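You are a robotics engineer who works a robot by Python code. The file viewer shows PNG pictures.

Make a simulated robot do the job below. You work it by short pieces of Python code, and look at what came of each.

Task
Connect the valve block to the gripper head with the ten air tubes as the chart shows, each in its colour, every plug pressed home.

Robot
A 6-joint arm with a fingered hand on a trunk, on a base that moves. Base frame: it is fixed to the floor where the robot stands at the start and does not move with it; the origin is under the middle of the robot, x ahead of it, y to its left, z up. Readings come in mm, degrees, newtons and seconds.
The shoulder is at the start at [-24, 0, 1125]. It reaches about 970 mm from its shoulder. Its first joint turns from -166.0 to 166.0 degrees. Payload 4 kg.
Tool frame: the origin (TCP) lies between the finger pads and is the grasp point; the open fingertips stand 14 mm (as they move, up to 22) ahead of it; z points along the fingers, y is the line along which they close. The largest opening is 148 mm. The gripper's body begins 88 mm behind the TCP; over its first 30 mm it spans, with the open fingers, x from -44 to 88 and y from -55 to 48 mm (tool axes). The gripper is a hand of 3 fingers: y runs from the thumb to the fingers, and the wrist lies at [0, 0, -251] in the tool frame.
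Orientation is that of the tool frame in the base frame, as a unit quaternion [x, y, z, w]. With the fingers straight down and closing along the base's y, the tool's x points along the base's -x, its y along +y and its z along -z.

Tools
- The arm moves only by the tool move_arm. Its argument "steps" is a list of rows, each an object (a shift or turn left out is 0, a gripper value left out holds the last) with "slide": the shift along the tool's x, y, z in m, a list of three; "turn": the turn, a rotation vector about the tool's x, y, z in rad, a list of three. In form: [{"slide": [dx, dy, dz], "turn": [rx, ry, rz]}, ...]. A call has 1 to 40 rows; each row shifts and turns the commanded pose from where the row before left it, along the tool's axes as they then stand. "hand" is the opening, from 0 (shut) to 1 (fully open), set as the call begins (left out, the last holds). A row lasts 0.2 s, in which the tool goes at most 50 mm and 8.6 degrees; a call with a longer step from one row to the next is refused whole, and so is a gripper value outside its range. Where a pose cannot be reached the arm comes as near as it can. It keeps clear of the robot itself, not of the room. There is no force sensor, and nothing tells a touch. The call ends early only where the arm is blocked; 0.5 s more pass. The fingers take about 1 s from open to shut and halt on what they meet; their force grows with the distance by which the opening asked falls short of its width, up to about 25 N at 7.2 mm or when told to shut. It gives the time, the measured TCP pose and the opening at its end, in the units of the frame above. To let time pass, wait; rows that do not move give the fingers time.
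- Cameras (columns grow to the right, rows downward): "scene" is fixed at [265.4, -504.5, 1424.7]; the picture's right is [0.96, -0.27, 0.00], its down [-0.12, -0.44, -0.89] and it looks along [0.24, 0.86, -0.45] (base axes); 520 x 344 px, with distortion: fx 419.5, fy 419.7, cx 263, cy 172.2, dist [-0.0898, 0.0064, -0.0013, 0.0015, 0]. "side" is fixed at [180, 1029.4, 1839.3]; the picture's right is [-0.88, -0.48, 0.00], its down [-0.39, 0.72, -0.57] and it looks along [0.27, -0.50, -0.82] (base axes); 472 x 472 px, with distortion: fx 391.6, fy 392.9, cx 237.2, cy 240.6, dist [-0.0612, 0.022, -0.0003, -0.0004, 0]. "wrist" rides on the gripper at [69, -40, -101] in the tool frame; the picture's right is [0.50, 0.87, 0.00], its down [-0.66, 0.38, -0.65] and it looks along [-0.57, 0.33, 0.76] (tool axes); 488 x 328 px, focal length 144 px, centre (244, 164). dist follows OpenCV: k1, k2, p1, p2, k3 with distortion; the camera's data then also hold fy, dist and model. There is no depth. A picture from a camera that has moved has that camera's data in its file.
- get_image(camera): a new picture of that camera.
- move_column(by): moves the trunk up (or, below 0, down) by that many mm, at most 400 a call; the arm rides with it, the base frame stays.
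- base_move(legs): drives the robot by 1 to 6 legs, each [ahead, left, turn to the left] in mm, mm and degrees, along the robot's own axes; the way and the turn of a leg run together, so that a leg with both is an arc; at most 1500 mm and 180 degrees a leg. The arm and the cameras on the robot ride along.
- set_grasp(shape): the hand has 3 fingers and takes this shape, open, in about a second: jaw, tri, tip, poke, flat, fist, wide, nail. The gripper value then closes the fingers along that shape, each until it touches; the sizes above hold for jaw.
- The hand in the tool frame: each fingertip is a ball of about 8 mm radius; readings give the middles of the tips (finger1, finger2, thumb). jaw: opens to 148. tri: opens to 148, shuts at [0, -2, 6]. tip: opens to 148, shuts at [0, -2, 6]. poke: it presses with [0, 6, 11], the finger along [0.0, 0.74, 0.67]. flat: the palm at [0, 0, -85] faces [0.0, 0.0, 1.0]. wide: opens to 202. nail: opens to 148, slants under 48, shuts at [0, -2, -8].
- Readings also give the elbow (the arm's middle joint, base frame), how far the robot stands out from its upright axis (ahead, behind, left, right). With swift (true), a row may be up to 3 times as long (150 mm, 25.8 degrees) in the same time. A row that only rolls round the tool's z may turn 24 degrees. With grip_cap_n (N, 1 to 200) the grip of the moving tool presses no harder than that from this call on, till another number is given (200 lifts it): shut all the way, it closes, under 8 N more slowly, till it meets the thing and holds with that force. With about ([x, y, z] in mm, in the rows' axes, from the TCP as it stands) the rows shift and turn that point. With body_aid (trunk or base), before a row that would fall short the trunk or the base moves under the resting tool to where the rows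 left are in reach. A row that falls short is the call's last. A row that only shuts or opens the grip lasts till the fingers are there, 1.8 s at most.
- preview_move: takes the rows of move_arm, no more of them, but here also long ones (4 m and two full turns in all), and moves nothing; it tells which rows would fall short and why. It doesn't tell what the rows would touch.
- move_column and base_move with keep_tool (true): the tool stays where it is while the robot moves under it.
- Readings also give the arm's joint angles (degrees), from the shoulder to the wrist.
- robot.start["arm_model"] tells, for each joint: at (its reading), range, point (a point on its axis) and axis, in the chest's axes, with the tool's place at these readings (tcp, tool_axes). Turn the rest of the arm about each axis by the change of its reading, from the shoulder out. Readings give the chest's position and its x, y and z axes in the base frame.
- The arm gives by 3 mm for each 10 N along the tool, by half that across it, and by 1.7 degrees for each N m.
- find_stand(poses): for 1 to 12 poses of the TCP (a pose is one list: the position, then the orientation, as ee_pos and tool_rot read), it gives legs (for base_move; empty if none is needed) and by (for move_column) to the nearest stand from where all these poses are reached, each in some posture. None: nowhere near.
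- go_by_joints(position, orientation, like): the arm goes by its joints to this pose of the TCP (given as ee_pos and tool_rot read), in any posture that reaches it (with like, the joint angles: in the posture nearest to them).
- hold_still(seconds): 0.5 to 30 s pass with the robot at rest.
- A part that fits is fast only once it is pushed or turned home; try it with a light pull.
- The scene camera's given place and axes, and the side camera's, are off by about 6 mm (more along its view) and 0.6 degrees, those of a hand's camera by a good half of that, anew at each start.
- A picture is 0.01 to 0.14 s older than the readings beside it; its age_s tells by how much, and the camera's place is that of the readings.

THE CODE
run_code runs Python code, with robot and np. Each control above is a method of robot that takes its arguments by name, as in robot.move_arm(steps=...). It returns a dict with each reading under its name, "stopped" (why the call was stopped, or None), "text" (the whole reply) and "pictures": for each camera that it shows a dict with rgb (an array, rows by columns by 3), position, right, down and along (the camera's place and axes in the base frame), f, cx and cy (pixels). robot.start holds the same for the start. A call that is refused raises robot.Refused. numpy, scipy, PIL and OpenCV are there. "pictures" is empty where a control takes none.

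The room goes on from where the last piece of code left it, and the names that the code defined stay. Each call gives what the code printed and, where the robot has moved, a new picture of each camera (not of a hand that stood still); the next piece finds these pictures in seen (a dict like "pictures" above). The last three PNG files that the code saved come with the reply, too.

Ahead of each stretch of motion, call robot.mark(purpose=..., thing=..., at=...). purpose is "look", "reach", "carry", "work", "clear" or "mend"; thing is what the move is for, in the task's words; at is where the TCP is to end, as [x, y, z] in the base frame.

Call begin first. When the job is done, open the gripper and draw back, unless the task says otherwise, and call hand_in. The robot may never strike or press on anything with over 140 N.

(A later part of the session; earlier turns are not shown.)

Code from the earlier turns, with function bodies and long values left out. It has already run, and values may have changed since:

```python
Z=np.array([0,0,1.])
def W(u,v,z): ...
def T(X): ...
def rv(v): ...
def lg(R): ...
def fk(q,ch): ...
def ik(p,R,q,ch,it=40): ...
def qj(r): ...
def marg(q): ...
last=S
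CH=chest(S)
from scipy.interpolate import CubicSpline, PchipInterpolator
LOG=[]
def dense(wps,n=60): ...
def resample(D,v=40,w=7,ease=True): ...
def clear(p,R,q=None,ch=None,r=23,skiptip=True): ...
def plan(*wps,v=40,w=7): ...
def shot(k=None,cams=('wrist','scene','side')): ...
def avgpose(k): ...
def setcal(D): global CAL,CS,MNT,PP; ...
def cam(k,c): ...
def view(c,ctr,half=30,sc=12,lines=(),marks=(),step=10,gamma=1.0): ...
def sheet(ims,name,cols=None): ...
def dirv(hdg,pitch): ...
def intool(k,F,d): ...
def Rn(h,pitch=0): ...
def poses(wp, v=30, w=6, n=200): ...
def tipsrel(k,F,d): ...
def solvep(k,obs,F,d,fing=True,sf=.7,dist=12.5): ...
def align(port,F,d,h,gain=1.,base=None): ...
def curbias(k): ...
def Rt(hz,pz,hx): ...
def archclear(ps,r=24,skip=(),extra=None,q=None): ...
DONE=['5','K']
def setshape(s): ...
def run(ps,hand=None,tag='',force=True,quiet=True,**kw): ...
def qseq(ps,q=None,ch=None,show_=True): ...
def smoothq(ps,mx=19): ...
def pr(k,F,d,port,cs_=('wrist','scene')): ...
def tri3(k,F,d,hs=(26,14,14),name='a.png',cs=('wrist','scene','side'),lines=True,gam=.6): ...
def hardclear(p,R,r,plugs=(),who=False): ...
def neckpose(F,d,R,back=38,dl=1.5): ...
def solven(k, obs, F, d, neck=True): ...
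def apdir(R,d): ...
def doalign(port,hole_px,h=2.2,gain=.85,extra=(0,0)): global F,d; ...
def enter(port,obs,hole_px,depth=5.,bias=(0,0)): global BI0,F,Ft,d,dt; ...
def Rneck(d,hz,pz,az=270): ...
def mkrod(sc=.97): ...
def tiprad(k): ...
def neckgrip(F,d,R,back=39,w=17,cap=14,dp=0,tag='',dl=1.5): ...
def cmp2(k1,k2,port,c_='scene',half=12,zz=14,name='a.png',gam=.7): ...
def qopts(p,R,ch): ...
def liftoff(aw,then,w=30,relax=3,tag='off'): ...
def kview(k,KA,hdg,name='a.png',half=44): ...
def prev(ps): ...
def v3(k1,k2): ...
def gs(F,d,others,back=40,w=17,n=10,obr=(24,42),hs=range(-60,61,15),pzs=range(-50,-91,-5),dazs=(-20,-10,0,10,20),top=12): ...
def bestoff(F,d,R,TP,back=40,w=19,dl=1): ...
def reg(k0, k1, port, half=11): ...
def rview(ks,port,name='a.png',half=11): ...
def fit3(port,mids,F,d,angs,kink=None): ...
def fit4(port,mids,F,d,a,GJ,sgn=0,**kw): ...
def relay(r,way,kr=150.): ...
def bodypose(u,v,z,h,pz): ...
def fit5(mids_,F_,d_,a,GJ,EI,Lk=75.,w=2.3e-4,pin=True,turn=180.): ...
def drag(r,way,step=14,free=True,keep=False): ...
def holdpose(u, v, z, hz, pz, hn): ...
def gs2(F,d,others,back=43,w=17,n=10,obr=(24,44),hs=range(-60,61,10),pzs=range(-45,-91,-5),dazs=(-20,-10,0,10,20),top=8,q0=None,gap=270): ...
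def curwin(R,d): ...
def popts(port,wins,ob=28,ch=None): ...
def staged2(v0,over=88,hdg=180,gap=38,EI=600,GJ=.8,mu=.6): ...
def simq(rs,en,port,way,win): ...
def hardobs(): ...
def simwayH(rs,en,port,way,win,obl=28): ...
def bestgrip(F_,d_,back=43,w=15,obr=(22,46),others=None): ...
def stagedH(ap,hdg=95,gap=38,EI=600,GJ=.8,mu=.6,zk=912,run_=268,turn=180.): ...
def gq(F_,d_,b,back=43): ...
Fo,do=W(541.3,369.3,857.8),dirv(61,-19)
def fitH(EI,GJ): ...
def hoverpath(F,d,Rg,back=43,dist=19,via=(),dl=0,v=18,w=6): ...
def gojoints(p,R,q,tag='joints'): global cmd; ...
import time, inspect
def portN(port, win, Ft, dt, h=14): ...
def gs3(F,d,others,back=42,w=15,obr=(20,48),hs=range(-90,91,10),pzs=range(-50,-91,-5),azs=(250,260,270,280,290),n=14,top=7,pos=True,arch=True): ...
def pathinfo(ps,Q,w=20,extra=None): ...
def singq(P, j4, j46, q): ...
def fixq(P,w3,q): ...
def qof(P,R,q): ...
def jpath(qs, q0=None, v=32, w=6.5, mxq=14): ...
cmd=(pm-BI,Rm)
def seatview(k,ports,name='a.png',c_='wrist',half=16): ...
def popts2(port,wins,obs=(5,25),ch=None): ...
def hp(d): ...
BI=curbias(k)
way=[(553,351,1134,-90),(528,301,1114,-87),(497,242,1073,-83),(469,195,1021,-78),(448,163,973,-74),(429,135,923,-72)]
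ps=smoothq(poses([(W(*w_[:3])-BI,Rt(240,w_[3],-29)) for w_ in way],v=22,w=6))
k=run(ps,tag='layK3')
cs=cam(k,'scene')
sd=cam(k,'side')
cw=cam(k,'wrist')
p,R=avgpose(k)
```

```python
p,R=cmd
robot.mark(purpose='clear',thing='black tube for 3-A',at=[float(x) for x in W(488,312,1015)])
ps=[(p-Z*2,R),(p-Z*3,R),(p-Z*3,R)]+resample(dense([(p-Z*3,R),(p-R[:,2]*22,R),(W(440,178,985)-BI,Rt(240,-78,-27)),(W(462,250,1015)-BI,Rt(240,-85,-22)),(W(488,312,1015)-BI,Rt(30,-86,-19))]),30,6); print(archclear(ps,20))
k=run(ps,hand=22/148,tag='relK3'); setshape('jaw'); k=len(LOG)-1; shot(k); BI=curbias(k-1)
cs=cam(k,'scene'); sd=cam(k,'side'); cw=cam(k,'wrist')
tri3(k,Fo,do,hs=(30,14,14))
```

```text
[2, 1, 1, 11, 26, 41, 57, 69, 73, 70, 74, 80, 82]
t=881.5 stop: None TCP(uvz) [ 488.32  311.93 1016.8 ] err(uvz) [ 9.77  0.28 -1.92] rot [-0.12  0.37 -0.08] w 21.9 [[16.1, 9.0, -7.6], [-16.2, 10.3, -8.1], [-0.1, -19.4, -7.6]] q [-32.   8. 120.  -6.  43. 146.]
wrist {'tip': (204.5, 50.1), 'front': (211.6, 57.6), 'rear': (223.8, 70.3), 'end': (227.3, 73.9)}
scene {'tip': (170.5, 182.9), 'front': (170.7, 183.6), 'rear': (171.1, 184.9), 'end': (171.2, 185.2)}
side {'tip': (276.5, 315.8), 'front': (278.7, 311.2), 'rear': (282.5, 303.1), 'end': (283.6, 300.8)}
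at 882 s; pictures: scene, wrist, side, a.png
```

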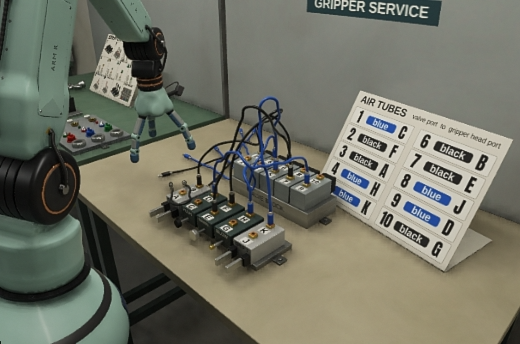

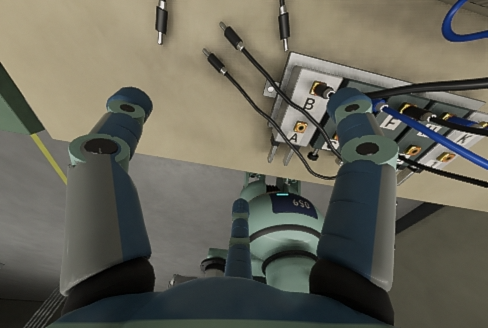

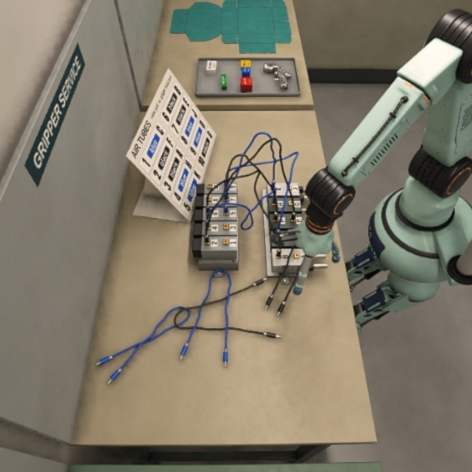

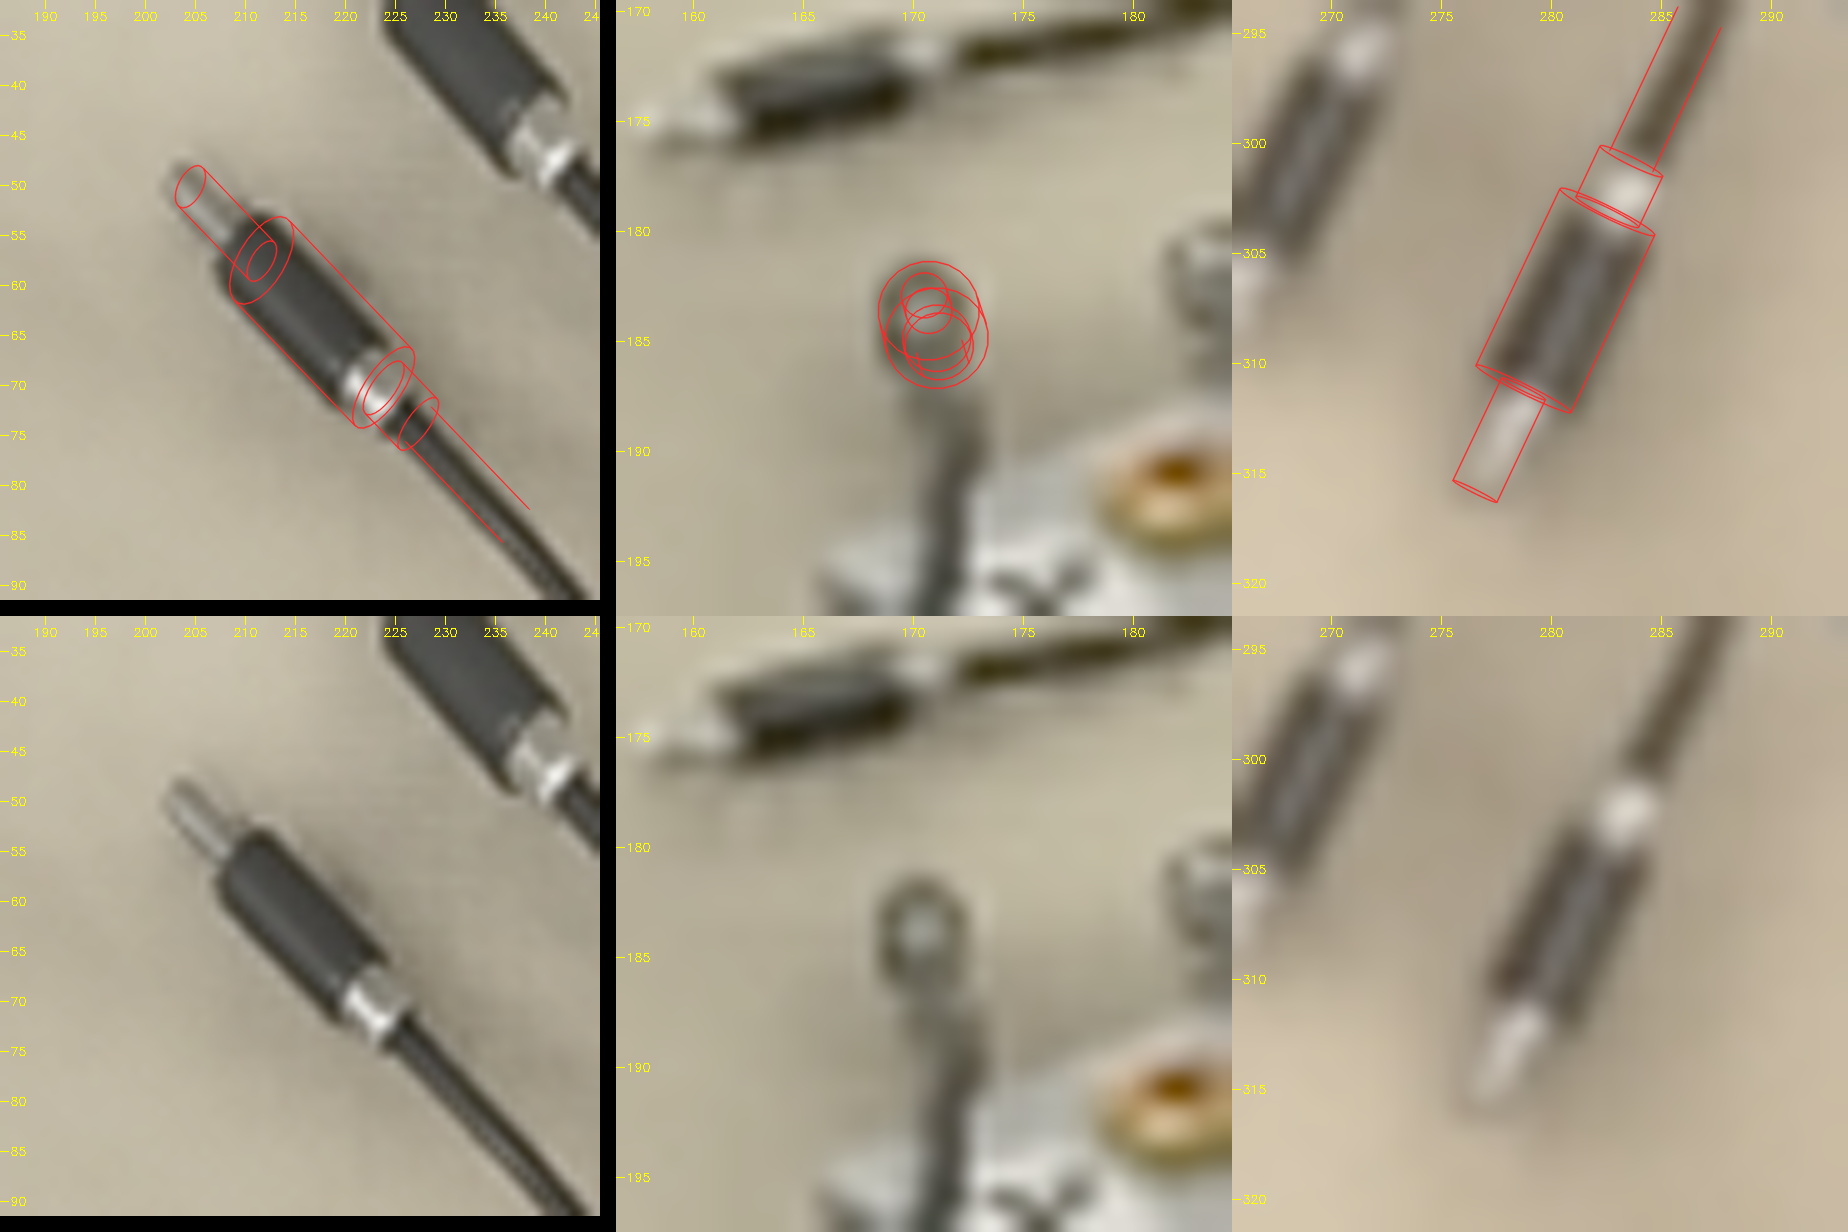

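```python
F,d=solvep(k,[('wrist','tip',(202.9,49.3)),('wrist','front',(209.7,56.4)),('wrist','rear',(221.6,69.0)),('wrist','end',(225.2,72.8)),('side','tip',(276.6,316.0),.5),('side','front',(278.8,311.6),.4),('side','rear',(282.7,303.6),.4),('scene','rear',(170.4,184.2),.4),('scene','front',(170.2,183.2),.5)],Fo,do,fing=False); print(T(F),hp(d),T(F+14*d))
Rg=Rneck(d,31,-52,274); pg,_=neckpose(F,d,Rg,back=43.5,dl=0); ad=apdir(Rg,d); BIn=W(7.8,1.4,-5.0); print(hardclear(pg,Rg,8+16/2,DONE,True))
qh=qof(pg+ad*28,Rg,np.array([-32,21.7,144,7,-31,121.])); q0=qj(last)
qa=fixq(W(500,322,975),[qh[3],14,128],q0); qb=fixq(W(504,328,940),[qh[3],-14,124],qa); print(qa.round(),qb.round(),qh.round())
def blend(ps,pend):
    # spread the change of the arm's offset over the rows so that the last row is pend
    dp=pend[0]-ps[-1][0]; dr=lg(pend[1]@ps[-1][1].T); n=len(ps); return [(p_+dp*(i+1)/n,rv(dr*(i+1)/n)@R_) for i,(p_,R_) in enumerate(ps)]
def jpath(qs,q0=None,v=32,w=6.5,mxq=14):
    # rows that follow a smooth path through joint way points, as commanded poses; where the wrist passes its straight position a row falls just beyond it
    q0=qj(last) if q0 is None else q0; Q=np.array([q0]+list(qs),float); t=np.r_[0,np.cumsum(np.abs(np.diff(Q,axis=0)).max(1)+1e-3)]
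    tt=np.linspace(0,t[-1],400); QQ=PchipInterpolator(t,Q)(tt) if len(Q)>2 else Q[0]+np.outer(tt/t[-1],Q[1]-Q[0])
    P=[fk(q,CH)[:2] for q in QQ]; b=fk(q0,CH)[0]-cmd[0]; Rb=cmd[1]@P[0][1].T
    ds=[max(np.linalg.norm(P[i+1][0]-P[i][0])/v,np.degrees(np.linalg.norm(lg(P[i+1][1]@P[i][1].T)))/w,np.abs(QQ[i+1]-QQ[i]).max()/mxq) for i in range(len(P)-1)]
    s=np.r_[0,np.cumsum(ds)]; n=int(np.ceil(s[-1]))+1; u=np.linspace(0,1,n+1)[1:]; u=.75*u+.25*(3*u**2-2*u**3); idx=np.searchsorted(s,u*s[-1]).clip(0,len(P)-1)
    return [(P[i][0]-b,Rb@P[i][1]) for i in idx],QQ[idx]
ps,Q=jpath([qa,qb,qh],v=22,w=5); ps=blend(ps,(pg+ad*28-BIn,Rg)); ps+=[(pg+ad*t-BIn,Rg) for t in (19,11,5,1,0)]; print(Q[:,2:].round().astype(int).tolist()); qseq(ps); prev(ps); print([int(hardclear(p_+BI,R_,r_,DONE)) for (p_,R_),r_ in zip(ps,[82,70,55,40,25]+[16]*30)])
```

```text
res [-0.1 -0.1  0.3  0.5  0.4  0.7  0.1  0.4 -0.4  1.1 -0.5  0.6 -0.7  0.4  0.6 -0.8  0.3 -0.5]
[541.91 371.76 858.68] (61, -21) [548.27 383.15 853.61]
(5.9, 'table', 'f1.0')
[-29.   8. 132.   8.  14. 128.] [-31.  13. 142.   8. -14. 124.] [-32.  22. 144.   8. -30. 119.]
[[122, -2, 37, 141], [125, 2, 31, 137], [128, 5, 24, 132], [131, 8, 17, 129], [134, 8, 9, 127], [138, 8, 0, 126], [141, 8, -10, 125], [142, 8, -17, 123], [143, 8, -25, 121], [144, 8, -30, 119]]
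j3 [123, 126, 129, 132, 135, 139, 142, 143, 145, 145, 144, 144, 143, 143, 143]
j4 [-3, 1, 5, 7, 6, 32, 10, 9, 9, 9, 8, 7, 6, 6, 6]
j5 [37, 31, 24, 17, 9, -1, -10, -17, -25, -30, -31, -32, -33, -33, -33]
j6 [142, 138, 133, 130, 129, 102, 123, 122, 121, 119, 120, 120, 120, 120, 121]
preview: every row is in reach | fingertips at the last pose, as now bent (base frame): [[369.0, 532.0, 895.0], [252.0, 498.0, 826.0], [257.0, 614.0, 906.0]]
[50, 49, 54, 58, 62, 60, 55, 53, 48, 34, 25, 18, 13, 9, 8]
at 882 s; pictures: scene, wrist, side
```

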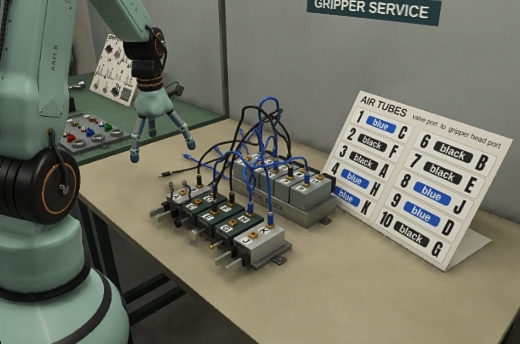

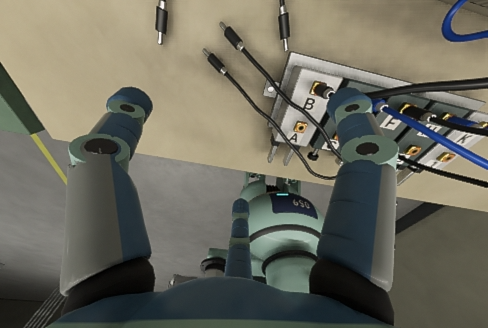

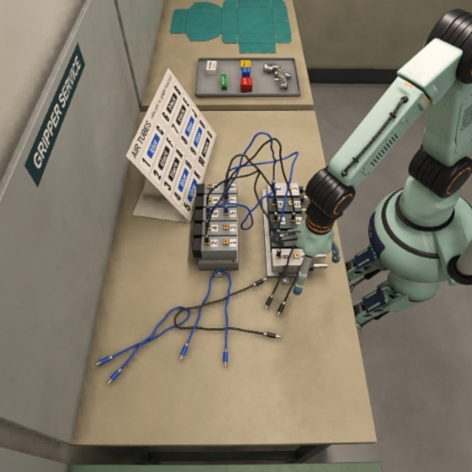

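```python
robot.mark(purpose='reach',thing='plug of the black tube for port A',at=[float(x) for x in pg])
k=run(ps,hand=16/148,tag='ontoNeckA'); BI=curbias(k); print(T(BI)); tipsrel(k,F,d); print(last['fingertips'])
tri3(k,F,d,hs=(40,20,20))
```

```text
Traceback (most recent call last):
  File "code650", line 2, in <module>
    k=run(ps,hand=16/148,tag='ontoNeckA'); BI=curbias(k); print(T(BI)); tipsrel(k,F,d); print(last['fingertips'])
  File "code184", line 3, in run
    k=_run0(ps,hand=hand,tag=tag,force=force,quiet=quiet,**kw); shot(k); return k
  File "code113", line 6, in run
    if not ok or md>32 or (not force and cl[0]<0): raise RuntimeError('path not ok %s %s %s %s'%(ok,md,cl,q.round()))
                                                   ^^^^^^^^^^^^^^^^^^^^^^^^^^^^^^^^^^^^^^^^^^^^^^^^^^^^^^^^^^^^^^^^^^
RuntimeError: path not ok False 27.962939080125068 (np.float64(17.925218242074834), 'table:fing') [-31.  26. 143.   6. -33. 121.]
at 882 s; pictures: none, as the robot has not moved
```

```python
def check(ps,q=None,ch=None,verbose=True):
    q=qj(last) if q is None else q; ch=ch or CH; mm=1e9; md=0; cl=(1e9,''); okk=True; j5=1e9
    for p,R in ps:
        q2,ok=ik(p,R,q,ch)
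        if abs(q2[4])<3: q2=q2+np.array([0,0,0,1,0,-1])*(q[3]-q2[3]); ok=True
        okk&=ok; md=max(md,np.abs(q2-q).max()); q=q2; mm=min(mm,marg(q).min()); cl=min(cl,clear(p,R,q,ch)); j5=min(j5,abs(q[4]))
    if verbose: print('rows',len(ps),'ik',okk,'margin %.0f maxdq %.0f min|j5| %.0f'%(mm,md,j5),'clear %.0f %s'%cl,'q',q.round())
    return okk and mm>0.5,md,cl,q
k=run(ps,hand=16/148,tag='ontoNeckA'); BI=curbias(k); print(T(BI)); tipsrel(k,F,d); print(last['fingertips'])
tri3(k,F,d,hs=(40,20,20))
```

```text
t=885.7 stop: None TCP(uvz) [520.76 332.14 881.9 ] err(uvz) [ 9.57 -0.92 -2.29] rot [-0.15  0.24 -0.01] w 16.3 [[13.8, 7.9, 4.9], [-13.9, 8.0, 6.3], [0.3, -15.9, 6.4]] q [-31.  26. 141.   5. -32. 121.]
[ 8.55 -0.59 -3.06]
tips: dist to axis [16.9 13.2 12.5] along [-50.6 -50.9 -35.3]
[[13.8, 7.9, 4.9], [-13.9, 8.0, 6.3], [0.3, -15.9, 6.4]]
wrist {'tip': (209.8, 109.8), 'front': (215.9, 118.9), 'rear': (227.4, 136.3), 'end': (231.0, 141.7)}
scene {'tip': (170.2, 182.5), 'front': (170.4, 183.0), 'rear': (170.7, 183.9), 'end': (170.7, 184.1)}
side {'tip': (276.4, 316.5), 'front': (278.6, 311.9), 'rear': (282.4, 303.8), 'end': (283.5, 301.4)}
at 886 s; pictures: scene, wrist, side, a.png
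```

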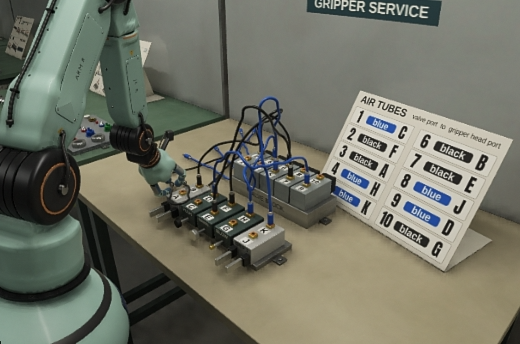

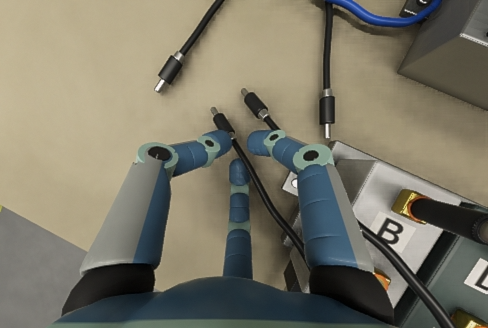

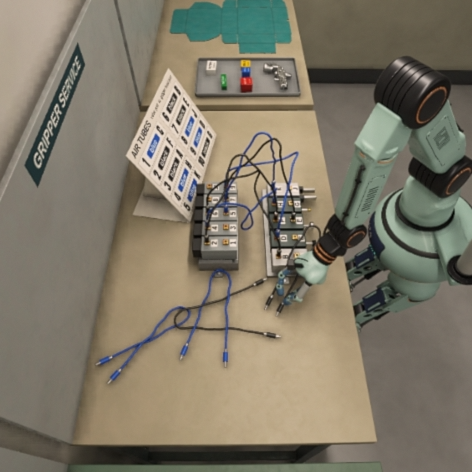

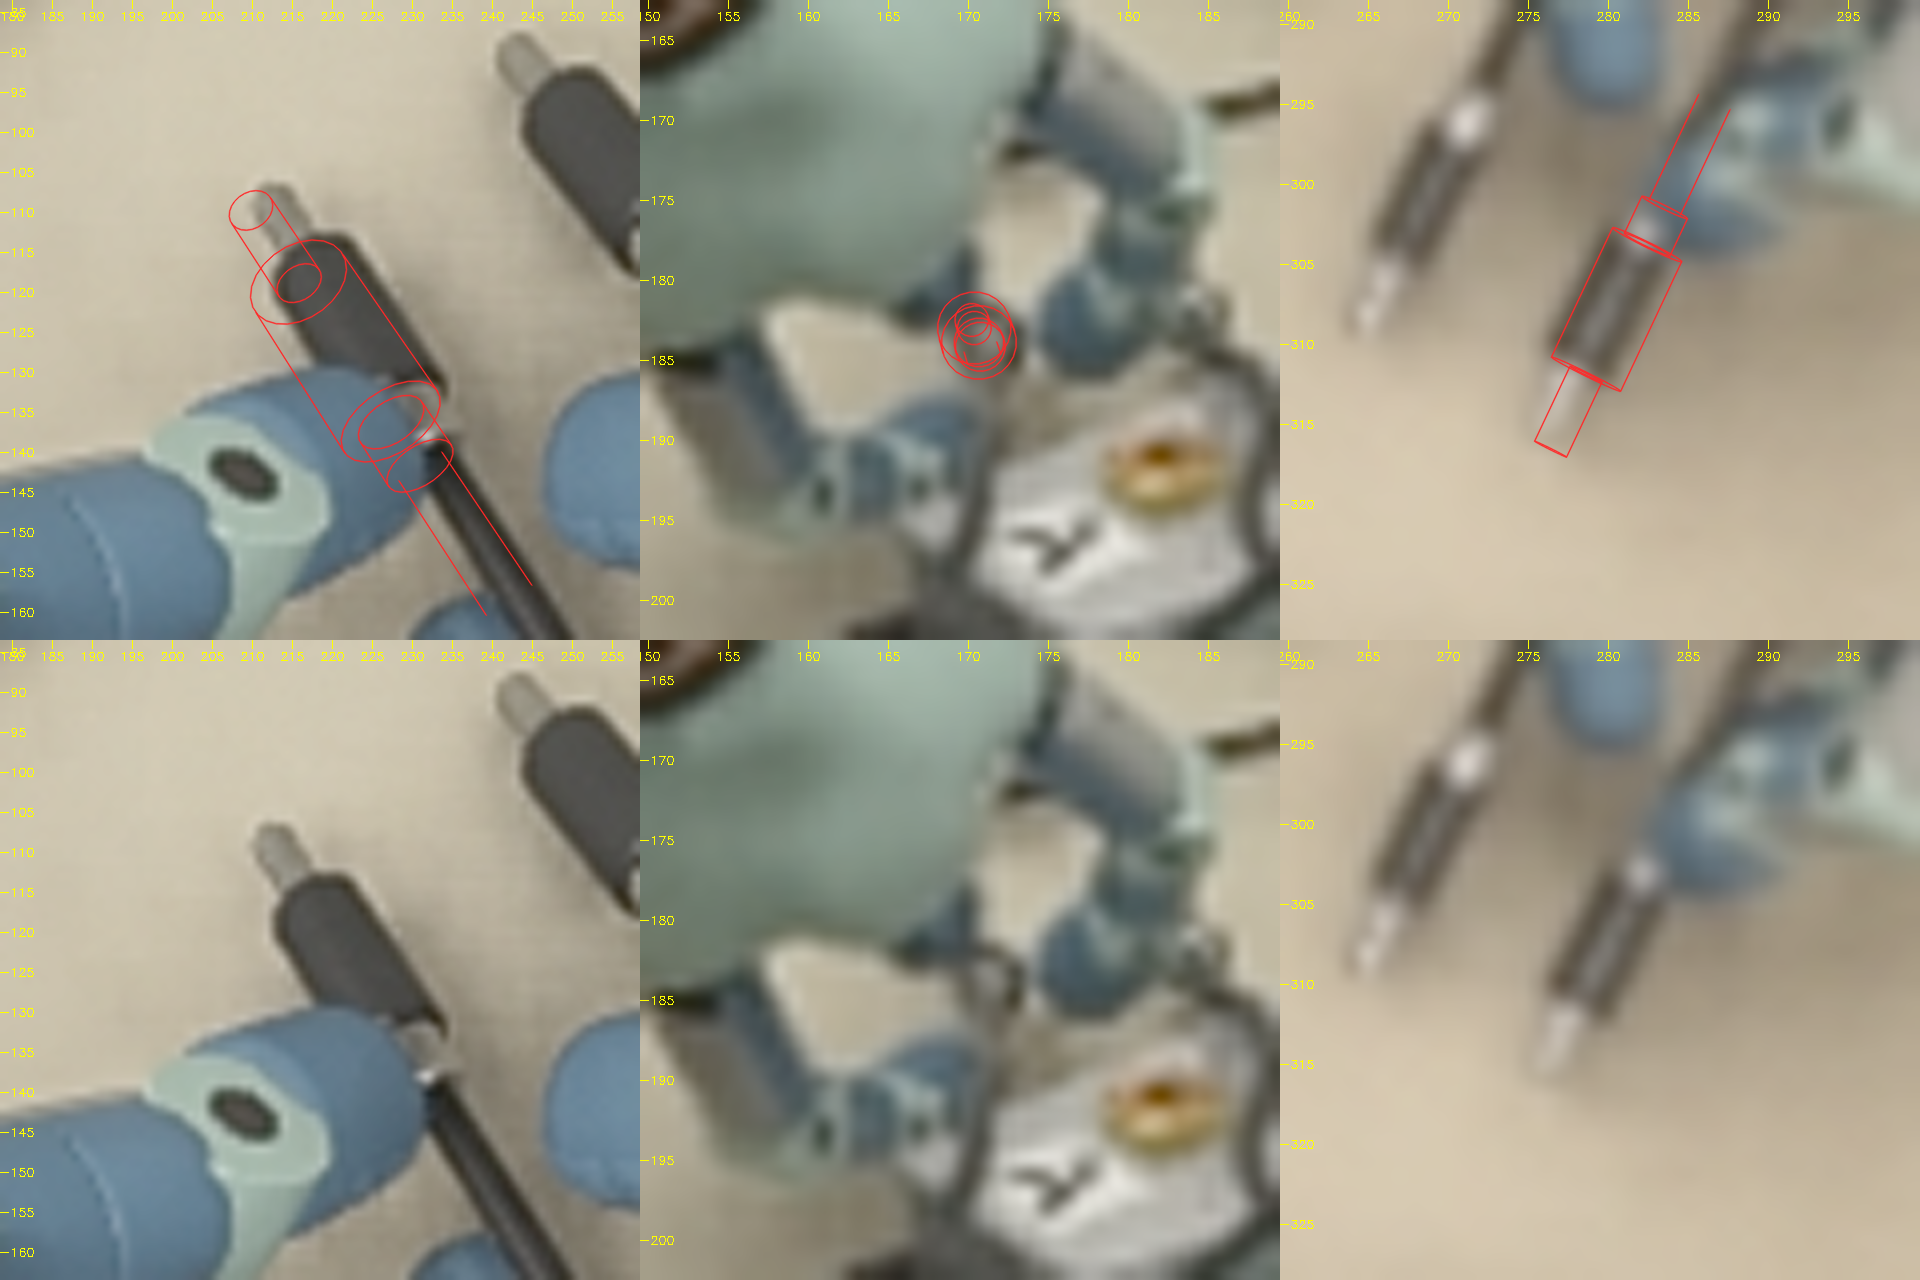

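```python
F,d=solven(k,[('wrist','tip',(212.6,108.9)),('side','tip',(275.8,315.5),.5),('wrist','front',(218.6,117.6)),('side','front',(278.0,311.2)),('wrist','end',(232.6,139)),('side','rear',(281.8,303.6))],F,d,neck=.2); print(T(F),hp(d))
p1,_=neckpose(F,d,Rg,back=42,dl=0); print((Rg.T@(p1-BI-cmd[0])).round(1))
tipP=F+14*d; d2=dirv(hp(d)[0],-30); F2=tipP-14*d2; R2=Rneck(d2,35,-52,272); p2,_=neckpose(F2,d2,R2,back=41.5,dl=0)
k=run([(p1-BI,Rg)],tag='edgeA')
ps=[cmd,cmd]+plan((p2-BI,R2),v=4,w=3)
k=run(ps,hand=7.5/148,tag='ringA',grip_cap_n=14); print(last['fingertips']); F,d=F2,d2
tri3(k,F,d,hs=(40,20,20))
```

```text
res [ 0.2  0.3 -0.5  1.  -0.7 -0.1 -0.8  0.4 -0.2  0.6 -0.8 -1.3 -0.1 -0.1 -0.2] back 45.3
[544.09 370.11 858.59] (60, -26)
[ 1.7 -2.7  2. ]
t=886.3 stop: None TCP(uvz) [522.73 334.82 880.  ] err(uvz) [ 9.01 -1.02 -4.53] rot [-0.15  0.24 -0.01] w 16.0 [[13.8, 7.9, 4.9], [-13.9, 8.0, 6.3], [0.3, -15.9, 6.4]] q [-31.  27. 141.   5. -32. 120.]
t=888.2 stop: None TCP(uvz) [522.62 338.09 884.  ] err(uvz) [ 7.92  0.15 -4.07] rot [-0.11  0.31 -0.31] w 9.7 [[9.2, 3.8, 3.7], [-8.6, 4.2, 3.6], [0.3, -10.6, 5.0]] q [-29.  26. 140.  -2. -30. 123.]
[[9.2, 3.8, 3.7], [-8.6, 4.2, 3.6], [0.3, -10.6, 5.0]]
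wrist {'tip': (219.5, 113.2), 'front': (224.0, 121.5), 'rear': (232.9, 138.0), 'end': (235.8, 143.3)}
scene {'tip': (171.2, 182.8), 'front': (171.2, 182.6), 'rear': (171.3, 182.2), 'end': (171.3, 182.1)}
side {'tip': (275.6, 316.0), 'front': (277.7, 311.3), 'rear': (281.5, 303.2), 'end': (282.6, 300.9)}
at 888 s; pictures: scene, wrist, side, a.png
```

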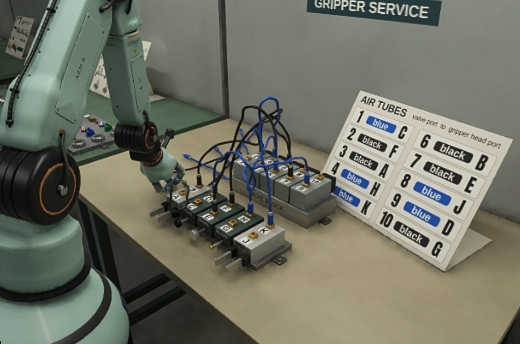

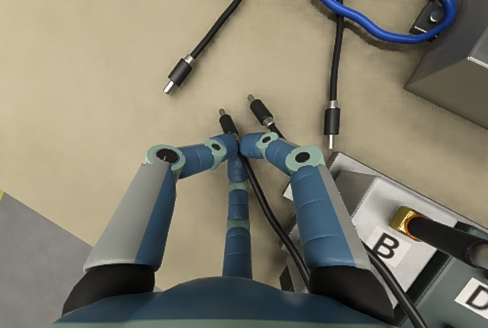

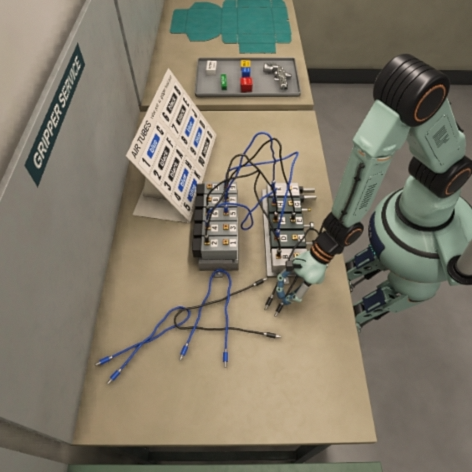

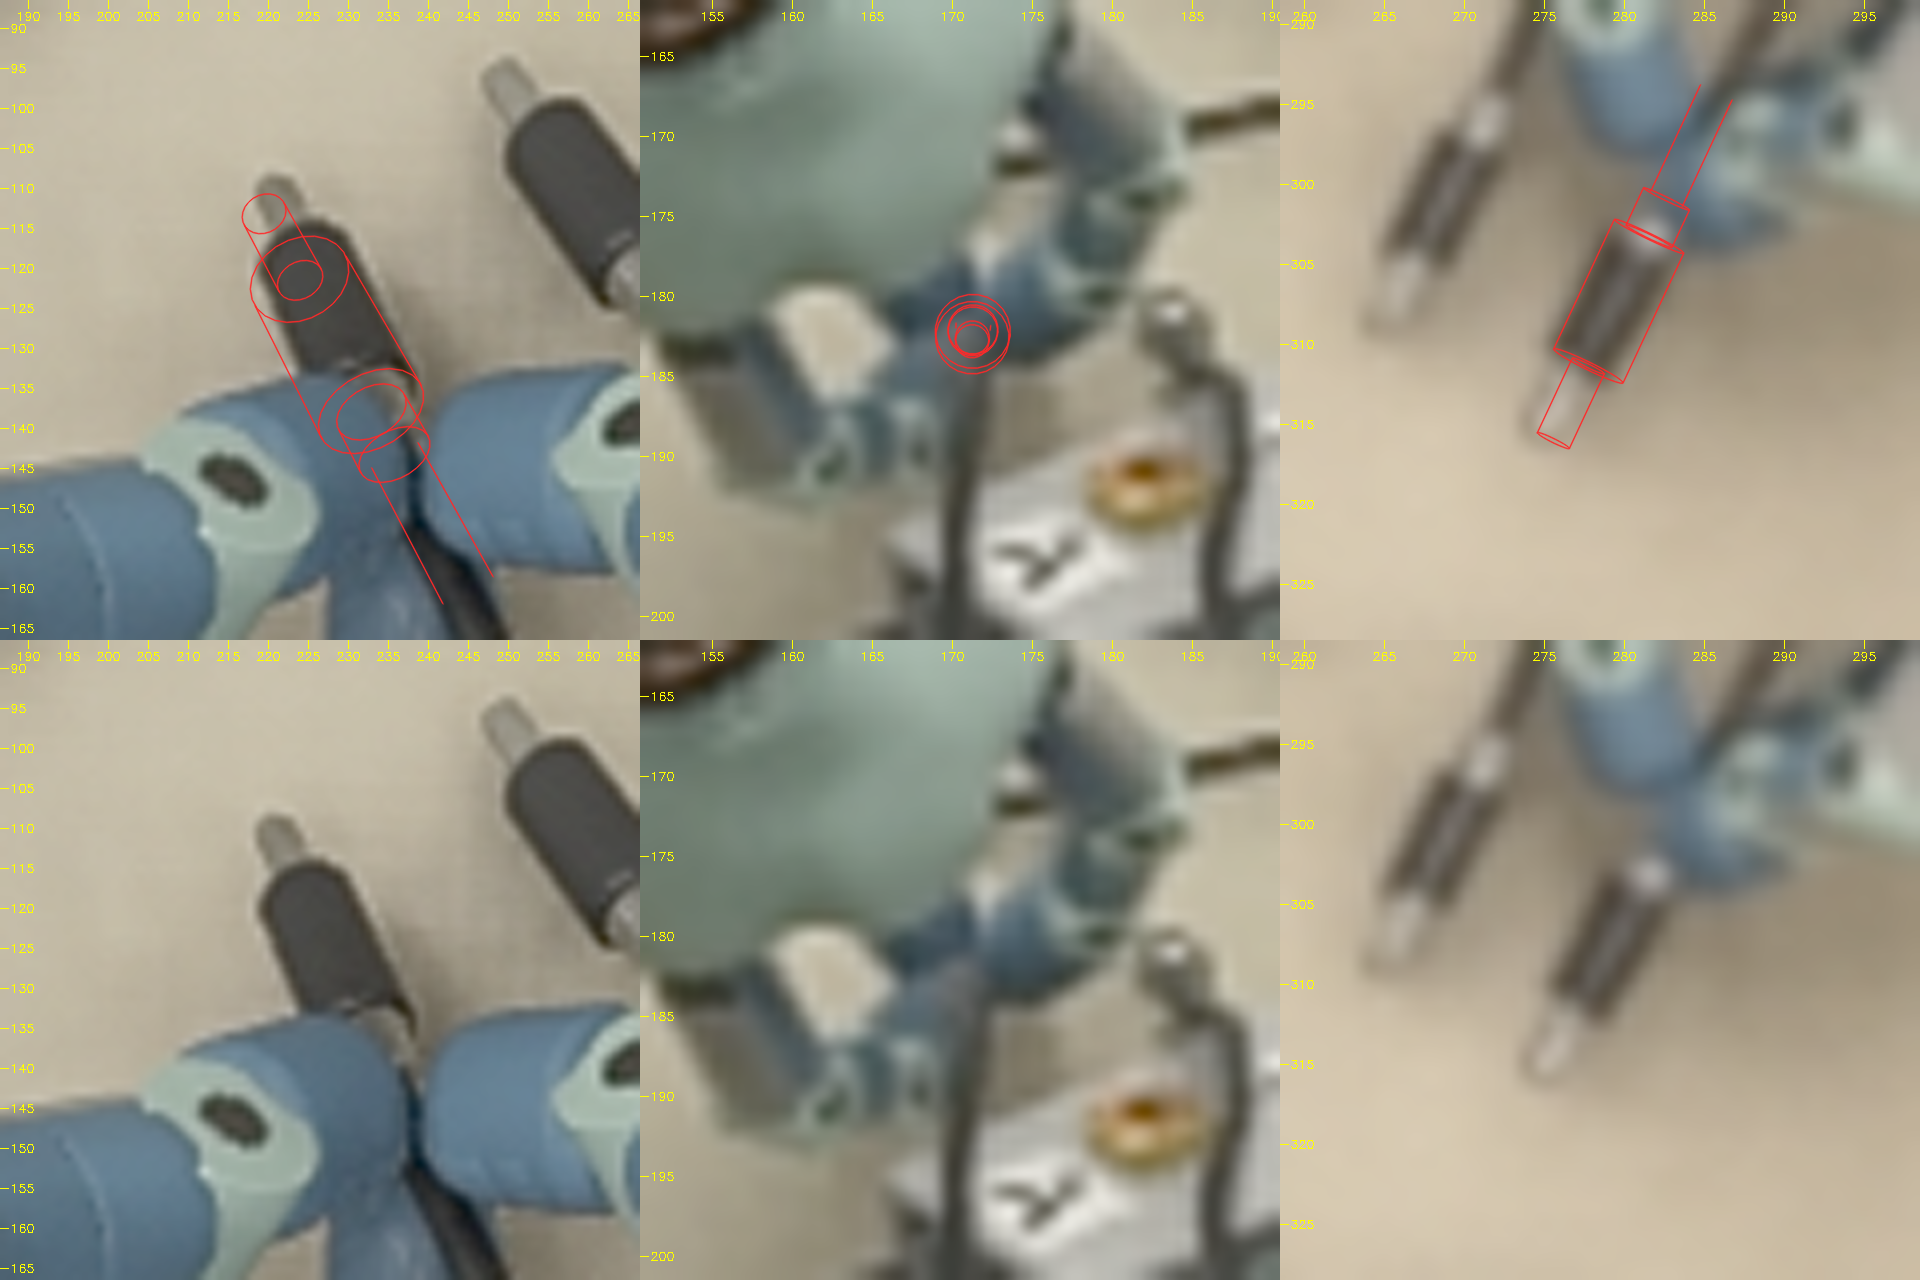

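```python
Ft,dt=np.array([4.,1.,47.]),np.array([.1,.06,.993]); q0=qj(last)
pA,RA=portN('A',240,Ft,dt,h=20); qA=qof(pA,RA,np.array([-22,15,119,-9,48,145.]))
qa=fixq(W(524,334,930),[-2,-14,128],q0); qb=fixq(W(512,298,982),[-2,14,135],qa); print(qa.round(),qb.round(),qA.round())
ps,Q=jpath([qa,qb,qA],v=20,w=5); ps=blend(ps,(pA-BI,RA)); pathinfo(ps,Q,8); print([T(p_+BI+R_@(Ft+14*dt)).round().astype(int).tolist() for p_,R_ in ps]); print(Q[:,4].round()); prev(ps)
robot.mark(purpose='carry',thing='plug of the black tube to port A',at=[float(x) for x in pA])
k=run([cmd]*2+ps,hand=3.5/148,tag='overA',grip_cap_n=14); BI=curbias(k)
p,R=avgpose(k); F,d=p+R@Ft,R@dt; print(last['fingertips']); tri3(k,F,d,hs=(26,18,18)); pr(k,F,d,'A')
```

```text
[-29.  16. 138.  -2. -14. 128.] [-27.   7. 132.  -2.  14. 135.] [-16.   8. 123.   6.  45. 120.]
rows 12 hard [28, 44, 55, 59, 64, 63, 56, 47, 41, 40, 43, 49]
tubes [53, 54, 55, 53, 51, 46, 38, 30, 24, 22, 25, 30]
tcp [[525, 337, 900], [524, 333, 932], [521, 319, 967], [510, 294, 982], [499, 262, 984], [490, 233, 991]]
[[560, 356, 853], [559, 354, 867], [556, 349, 883], [552, 342, 899], [549, 332, 914], [542, 317, 926], [531, 302, 925], [521, 284, 924], [511, 265, 925], [502, 248, 927], [493, 234, 930], [486, 224, 934]]
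[-26. -20. -13.  -6.   1.   9.  16.  22.  29.  35.  40.  45.]
preview: every row is in reach | fingertips at the last pose, as now bent (base frame): [[325.0, 430.0, 989.0], [307.0, 426.0, 991.0], [313.0, 443.0, 990.0]]
t=891.8 stop: None TCP(uvz) [487.14 221.54 993.7 ] err(uvz) [ 9.74 -0.89 -4.13] rot [0.15 0.09 0.09] w 8.7 [[8.7, 2.6, 4.8], [-9.2, 3.3, 3.6], [0.3, -10.6, 5.0]] q [-16.   8. 123.   6.  45. 120.]
[[8.7, 2.6, 4.8], [-9.2, 3.3, 3.6], [0.3, -10.6, 5.0]]
wrist {'tip': (244.6, 120.7), 'front': (243.3, 127.0), 'rear': (240.5, 140.0), 'end': (239.6, 144.4)}
scene {'tip': (181.6, 184.2), 'front': (181.1, 179.2), 'rear': (180.2, 170.4), 'end': (180.0, 167.8)}
side {'tip': (297.3, 251.1), 'front': (297.9, 248.3), 'rear': (299.0, 243.3), 'end': (299.4, 241.9)}
wrist {'tip': (244.6, 120.7), 'front': (243.3, 127.0), 'rear': (240.5, 140.0), 'end': (239.6, 144.4)} hole [245.9 113.5]
scene {'tip': (181.6, 184.2), 'front': (181.1, 179.2), 'rear': (180.2, 170.4), 'end': (180.0, 167.8)} hole [182.2 190.9]
at 892 s; pictures: scene, wrist, side, a.png
```

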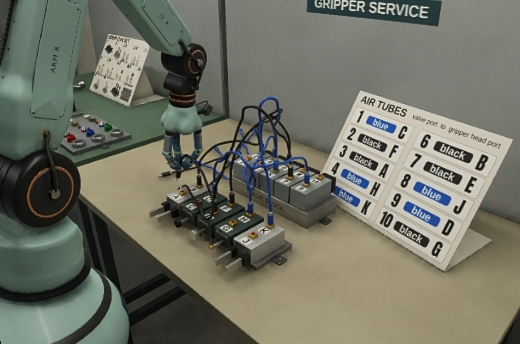

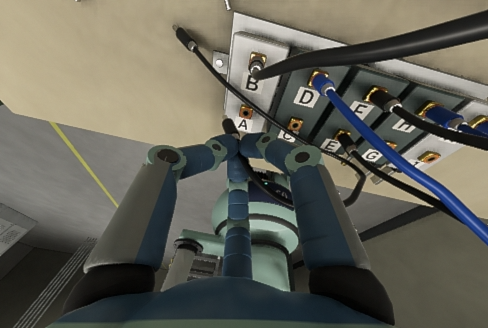

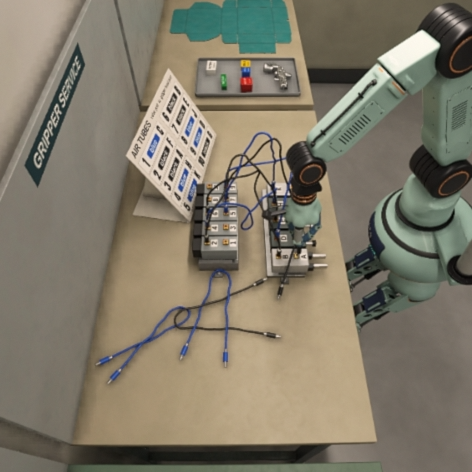

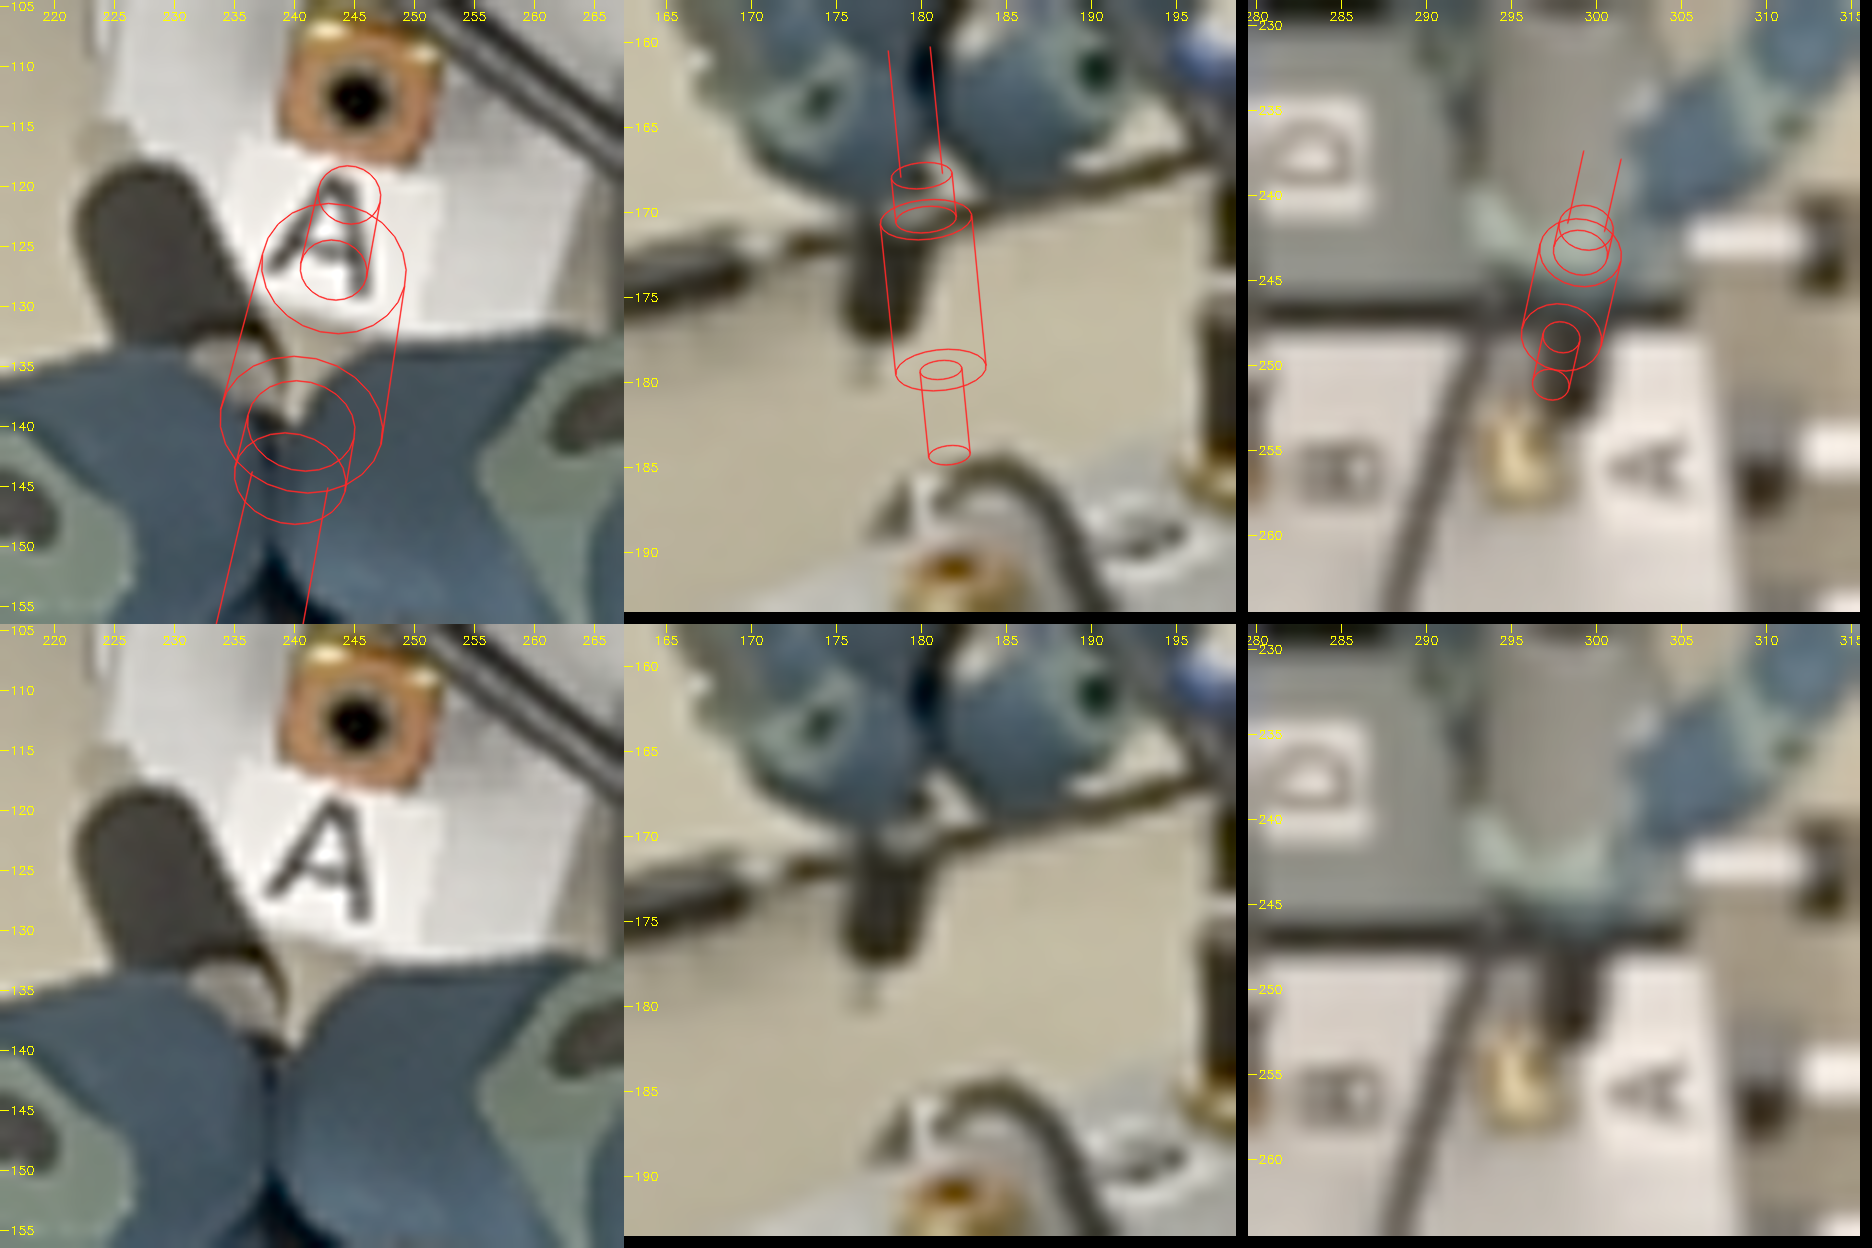

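```python
F,d=solven(k,[('wrist','tip',(223.8,116.7)),('wrist','front',(227.6,123.6)),('wrist','rear',(234.5,137.0)),('scene','tip',(176.6,179.7)),('scene','front',(177.4,176.1)),('scene','rear',(178.8,169.8),.5),('side','front',(298.8,251.2),.6)],F,d); Ft,dt=intool(k,F,d); print(T(F+14*d)-T(PP['A']),T(d))
p_,R_=align('A',F,d,3,1.); print(qof(p_+BI,R_,qj(last)).round(),hardclear(p_+BI-Z*20,R_,10,DONE,True),archclear([(p_+BI-Z*20,R_)],10))
k=doalign('A',(245.2,112.9),h=6,gain=1.)
```

```text
res [ 0.8  0.1 -0.1 -0.1 -0.2  0.8 -0.4  0.1  0.2 -0.2  0.8 -0.6 -0.9  3.1 -1.1  0.7  0.6] back 43.8
in tool F [ -0.59 -15.42  46.14] d [-0.06 -0.36  0.93] a' 69 az -99
[ 1.07 22.84 22.64] [-0.01  0.44 -0.9 ]
[-31.  17. 117. -23.  56. 156.] (27.2, 'A', 'f2.0') [18]
hole [0.5 1.1 0. ]
t=894.3 stop: None TCP(uvz) [484.99 228.95 980.2 ] err(uvz) [ 9.16  0.08 -5.31] rot [ 0.17  0.02 -0.12] w 8.7 [[8.7, 2.6, 4.8], [-9.2, 3.3, 3.6], [0.3, -10.6, 5.0]] q [-31.  16. 116. -23.  57. 156.]
tip [0.8 3.  4.9] [ 0.    0.02 -1.  ]
wrist {'tip': (224.2, 116.7), 'front': (227.5, 123.5), 'rear': (234.4, 137.4), 'end': (236.6, 142.0)} hole [225.6 115.3]
scene {'tip': (181.6, 188.7), 'front': (181.1, 183.8), 'rear': (180.3, 175.1), 'end': (180.0, 172.6)} hole [182.2 190.9]
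at 894 s; pictures: scene, wrist, side, a.png
```

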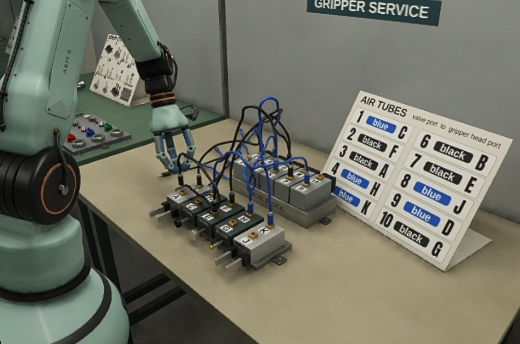

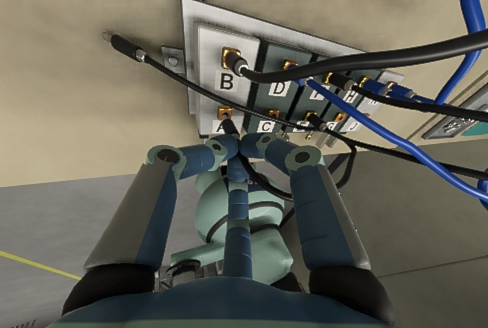

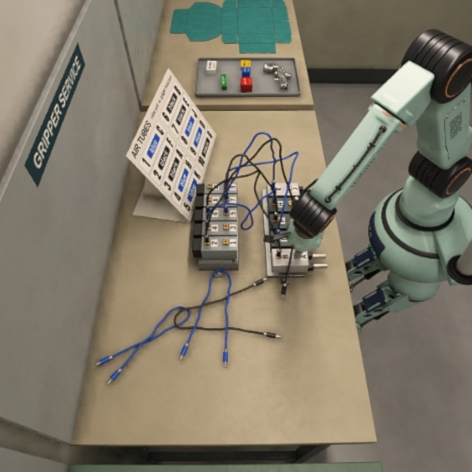

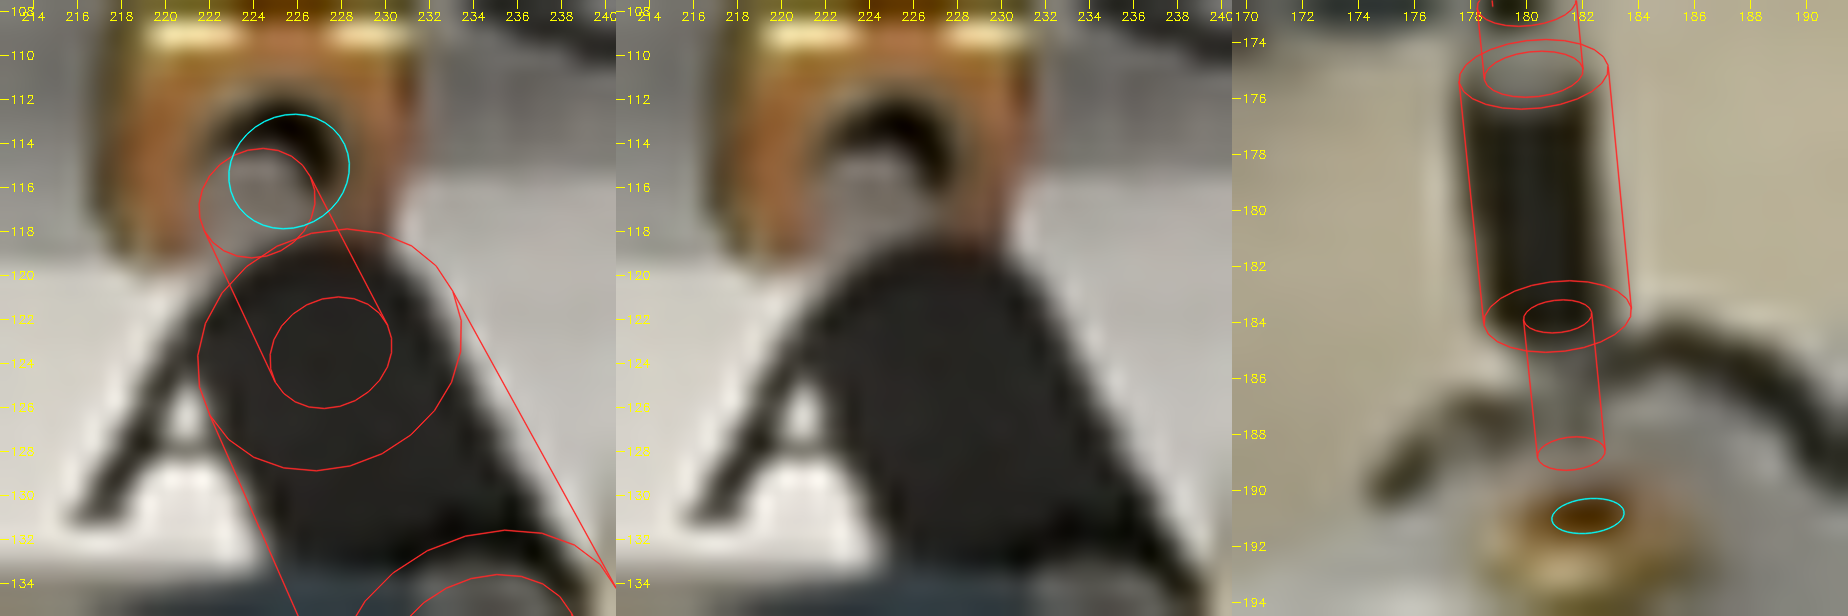

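```python
k=enter('A',[('wrist','tip',(224.1,116.7)),('wrist','front',(227.4,123.7)),('wrist','rear',(234.2,137.4)),('scene','tip',(181.4,188.8),.5),('scene','front',(180.7,184.0)),('scene','rear',(180.0,175.3))],(224.8,115.0),depth=5.)
```

```text
res [-0.1  0.4 -0.2 -0.  -0.5  0.3  0.2  0.2  0.9 -0.   0.2  0.1 -0.8  0.8  0. ] back 44.3
in tool F [ -1.05 -15.49  46.56] d [-0.05 -0.35  0.93] a' 69 az -98
hole [0.3 1.  0. ] shift [-0.1 -2.1  0. ] h 4.4 [ 0.01  0.01 -1.  ]
t=895.8 stop: None TCP(uvz) [485.22 225.49 973.1 ] err(uvz) [ 9.53 -1.25 -2.98] rot [ 0.32  0.07 -0.13] w 8.7 [[8.7, 2.6, 4.8], [-9.2, 3.3, 3.6], [0.3, -10.6, 5.0]] q [-31.  17. 117. -23.  55. 157.]
give [ 0.1 -0.2  1.5]
at 896 s; pictures: scene, wrist, side, a.png
```

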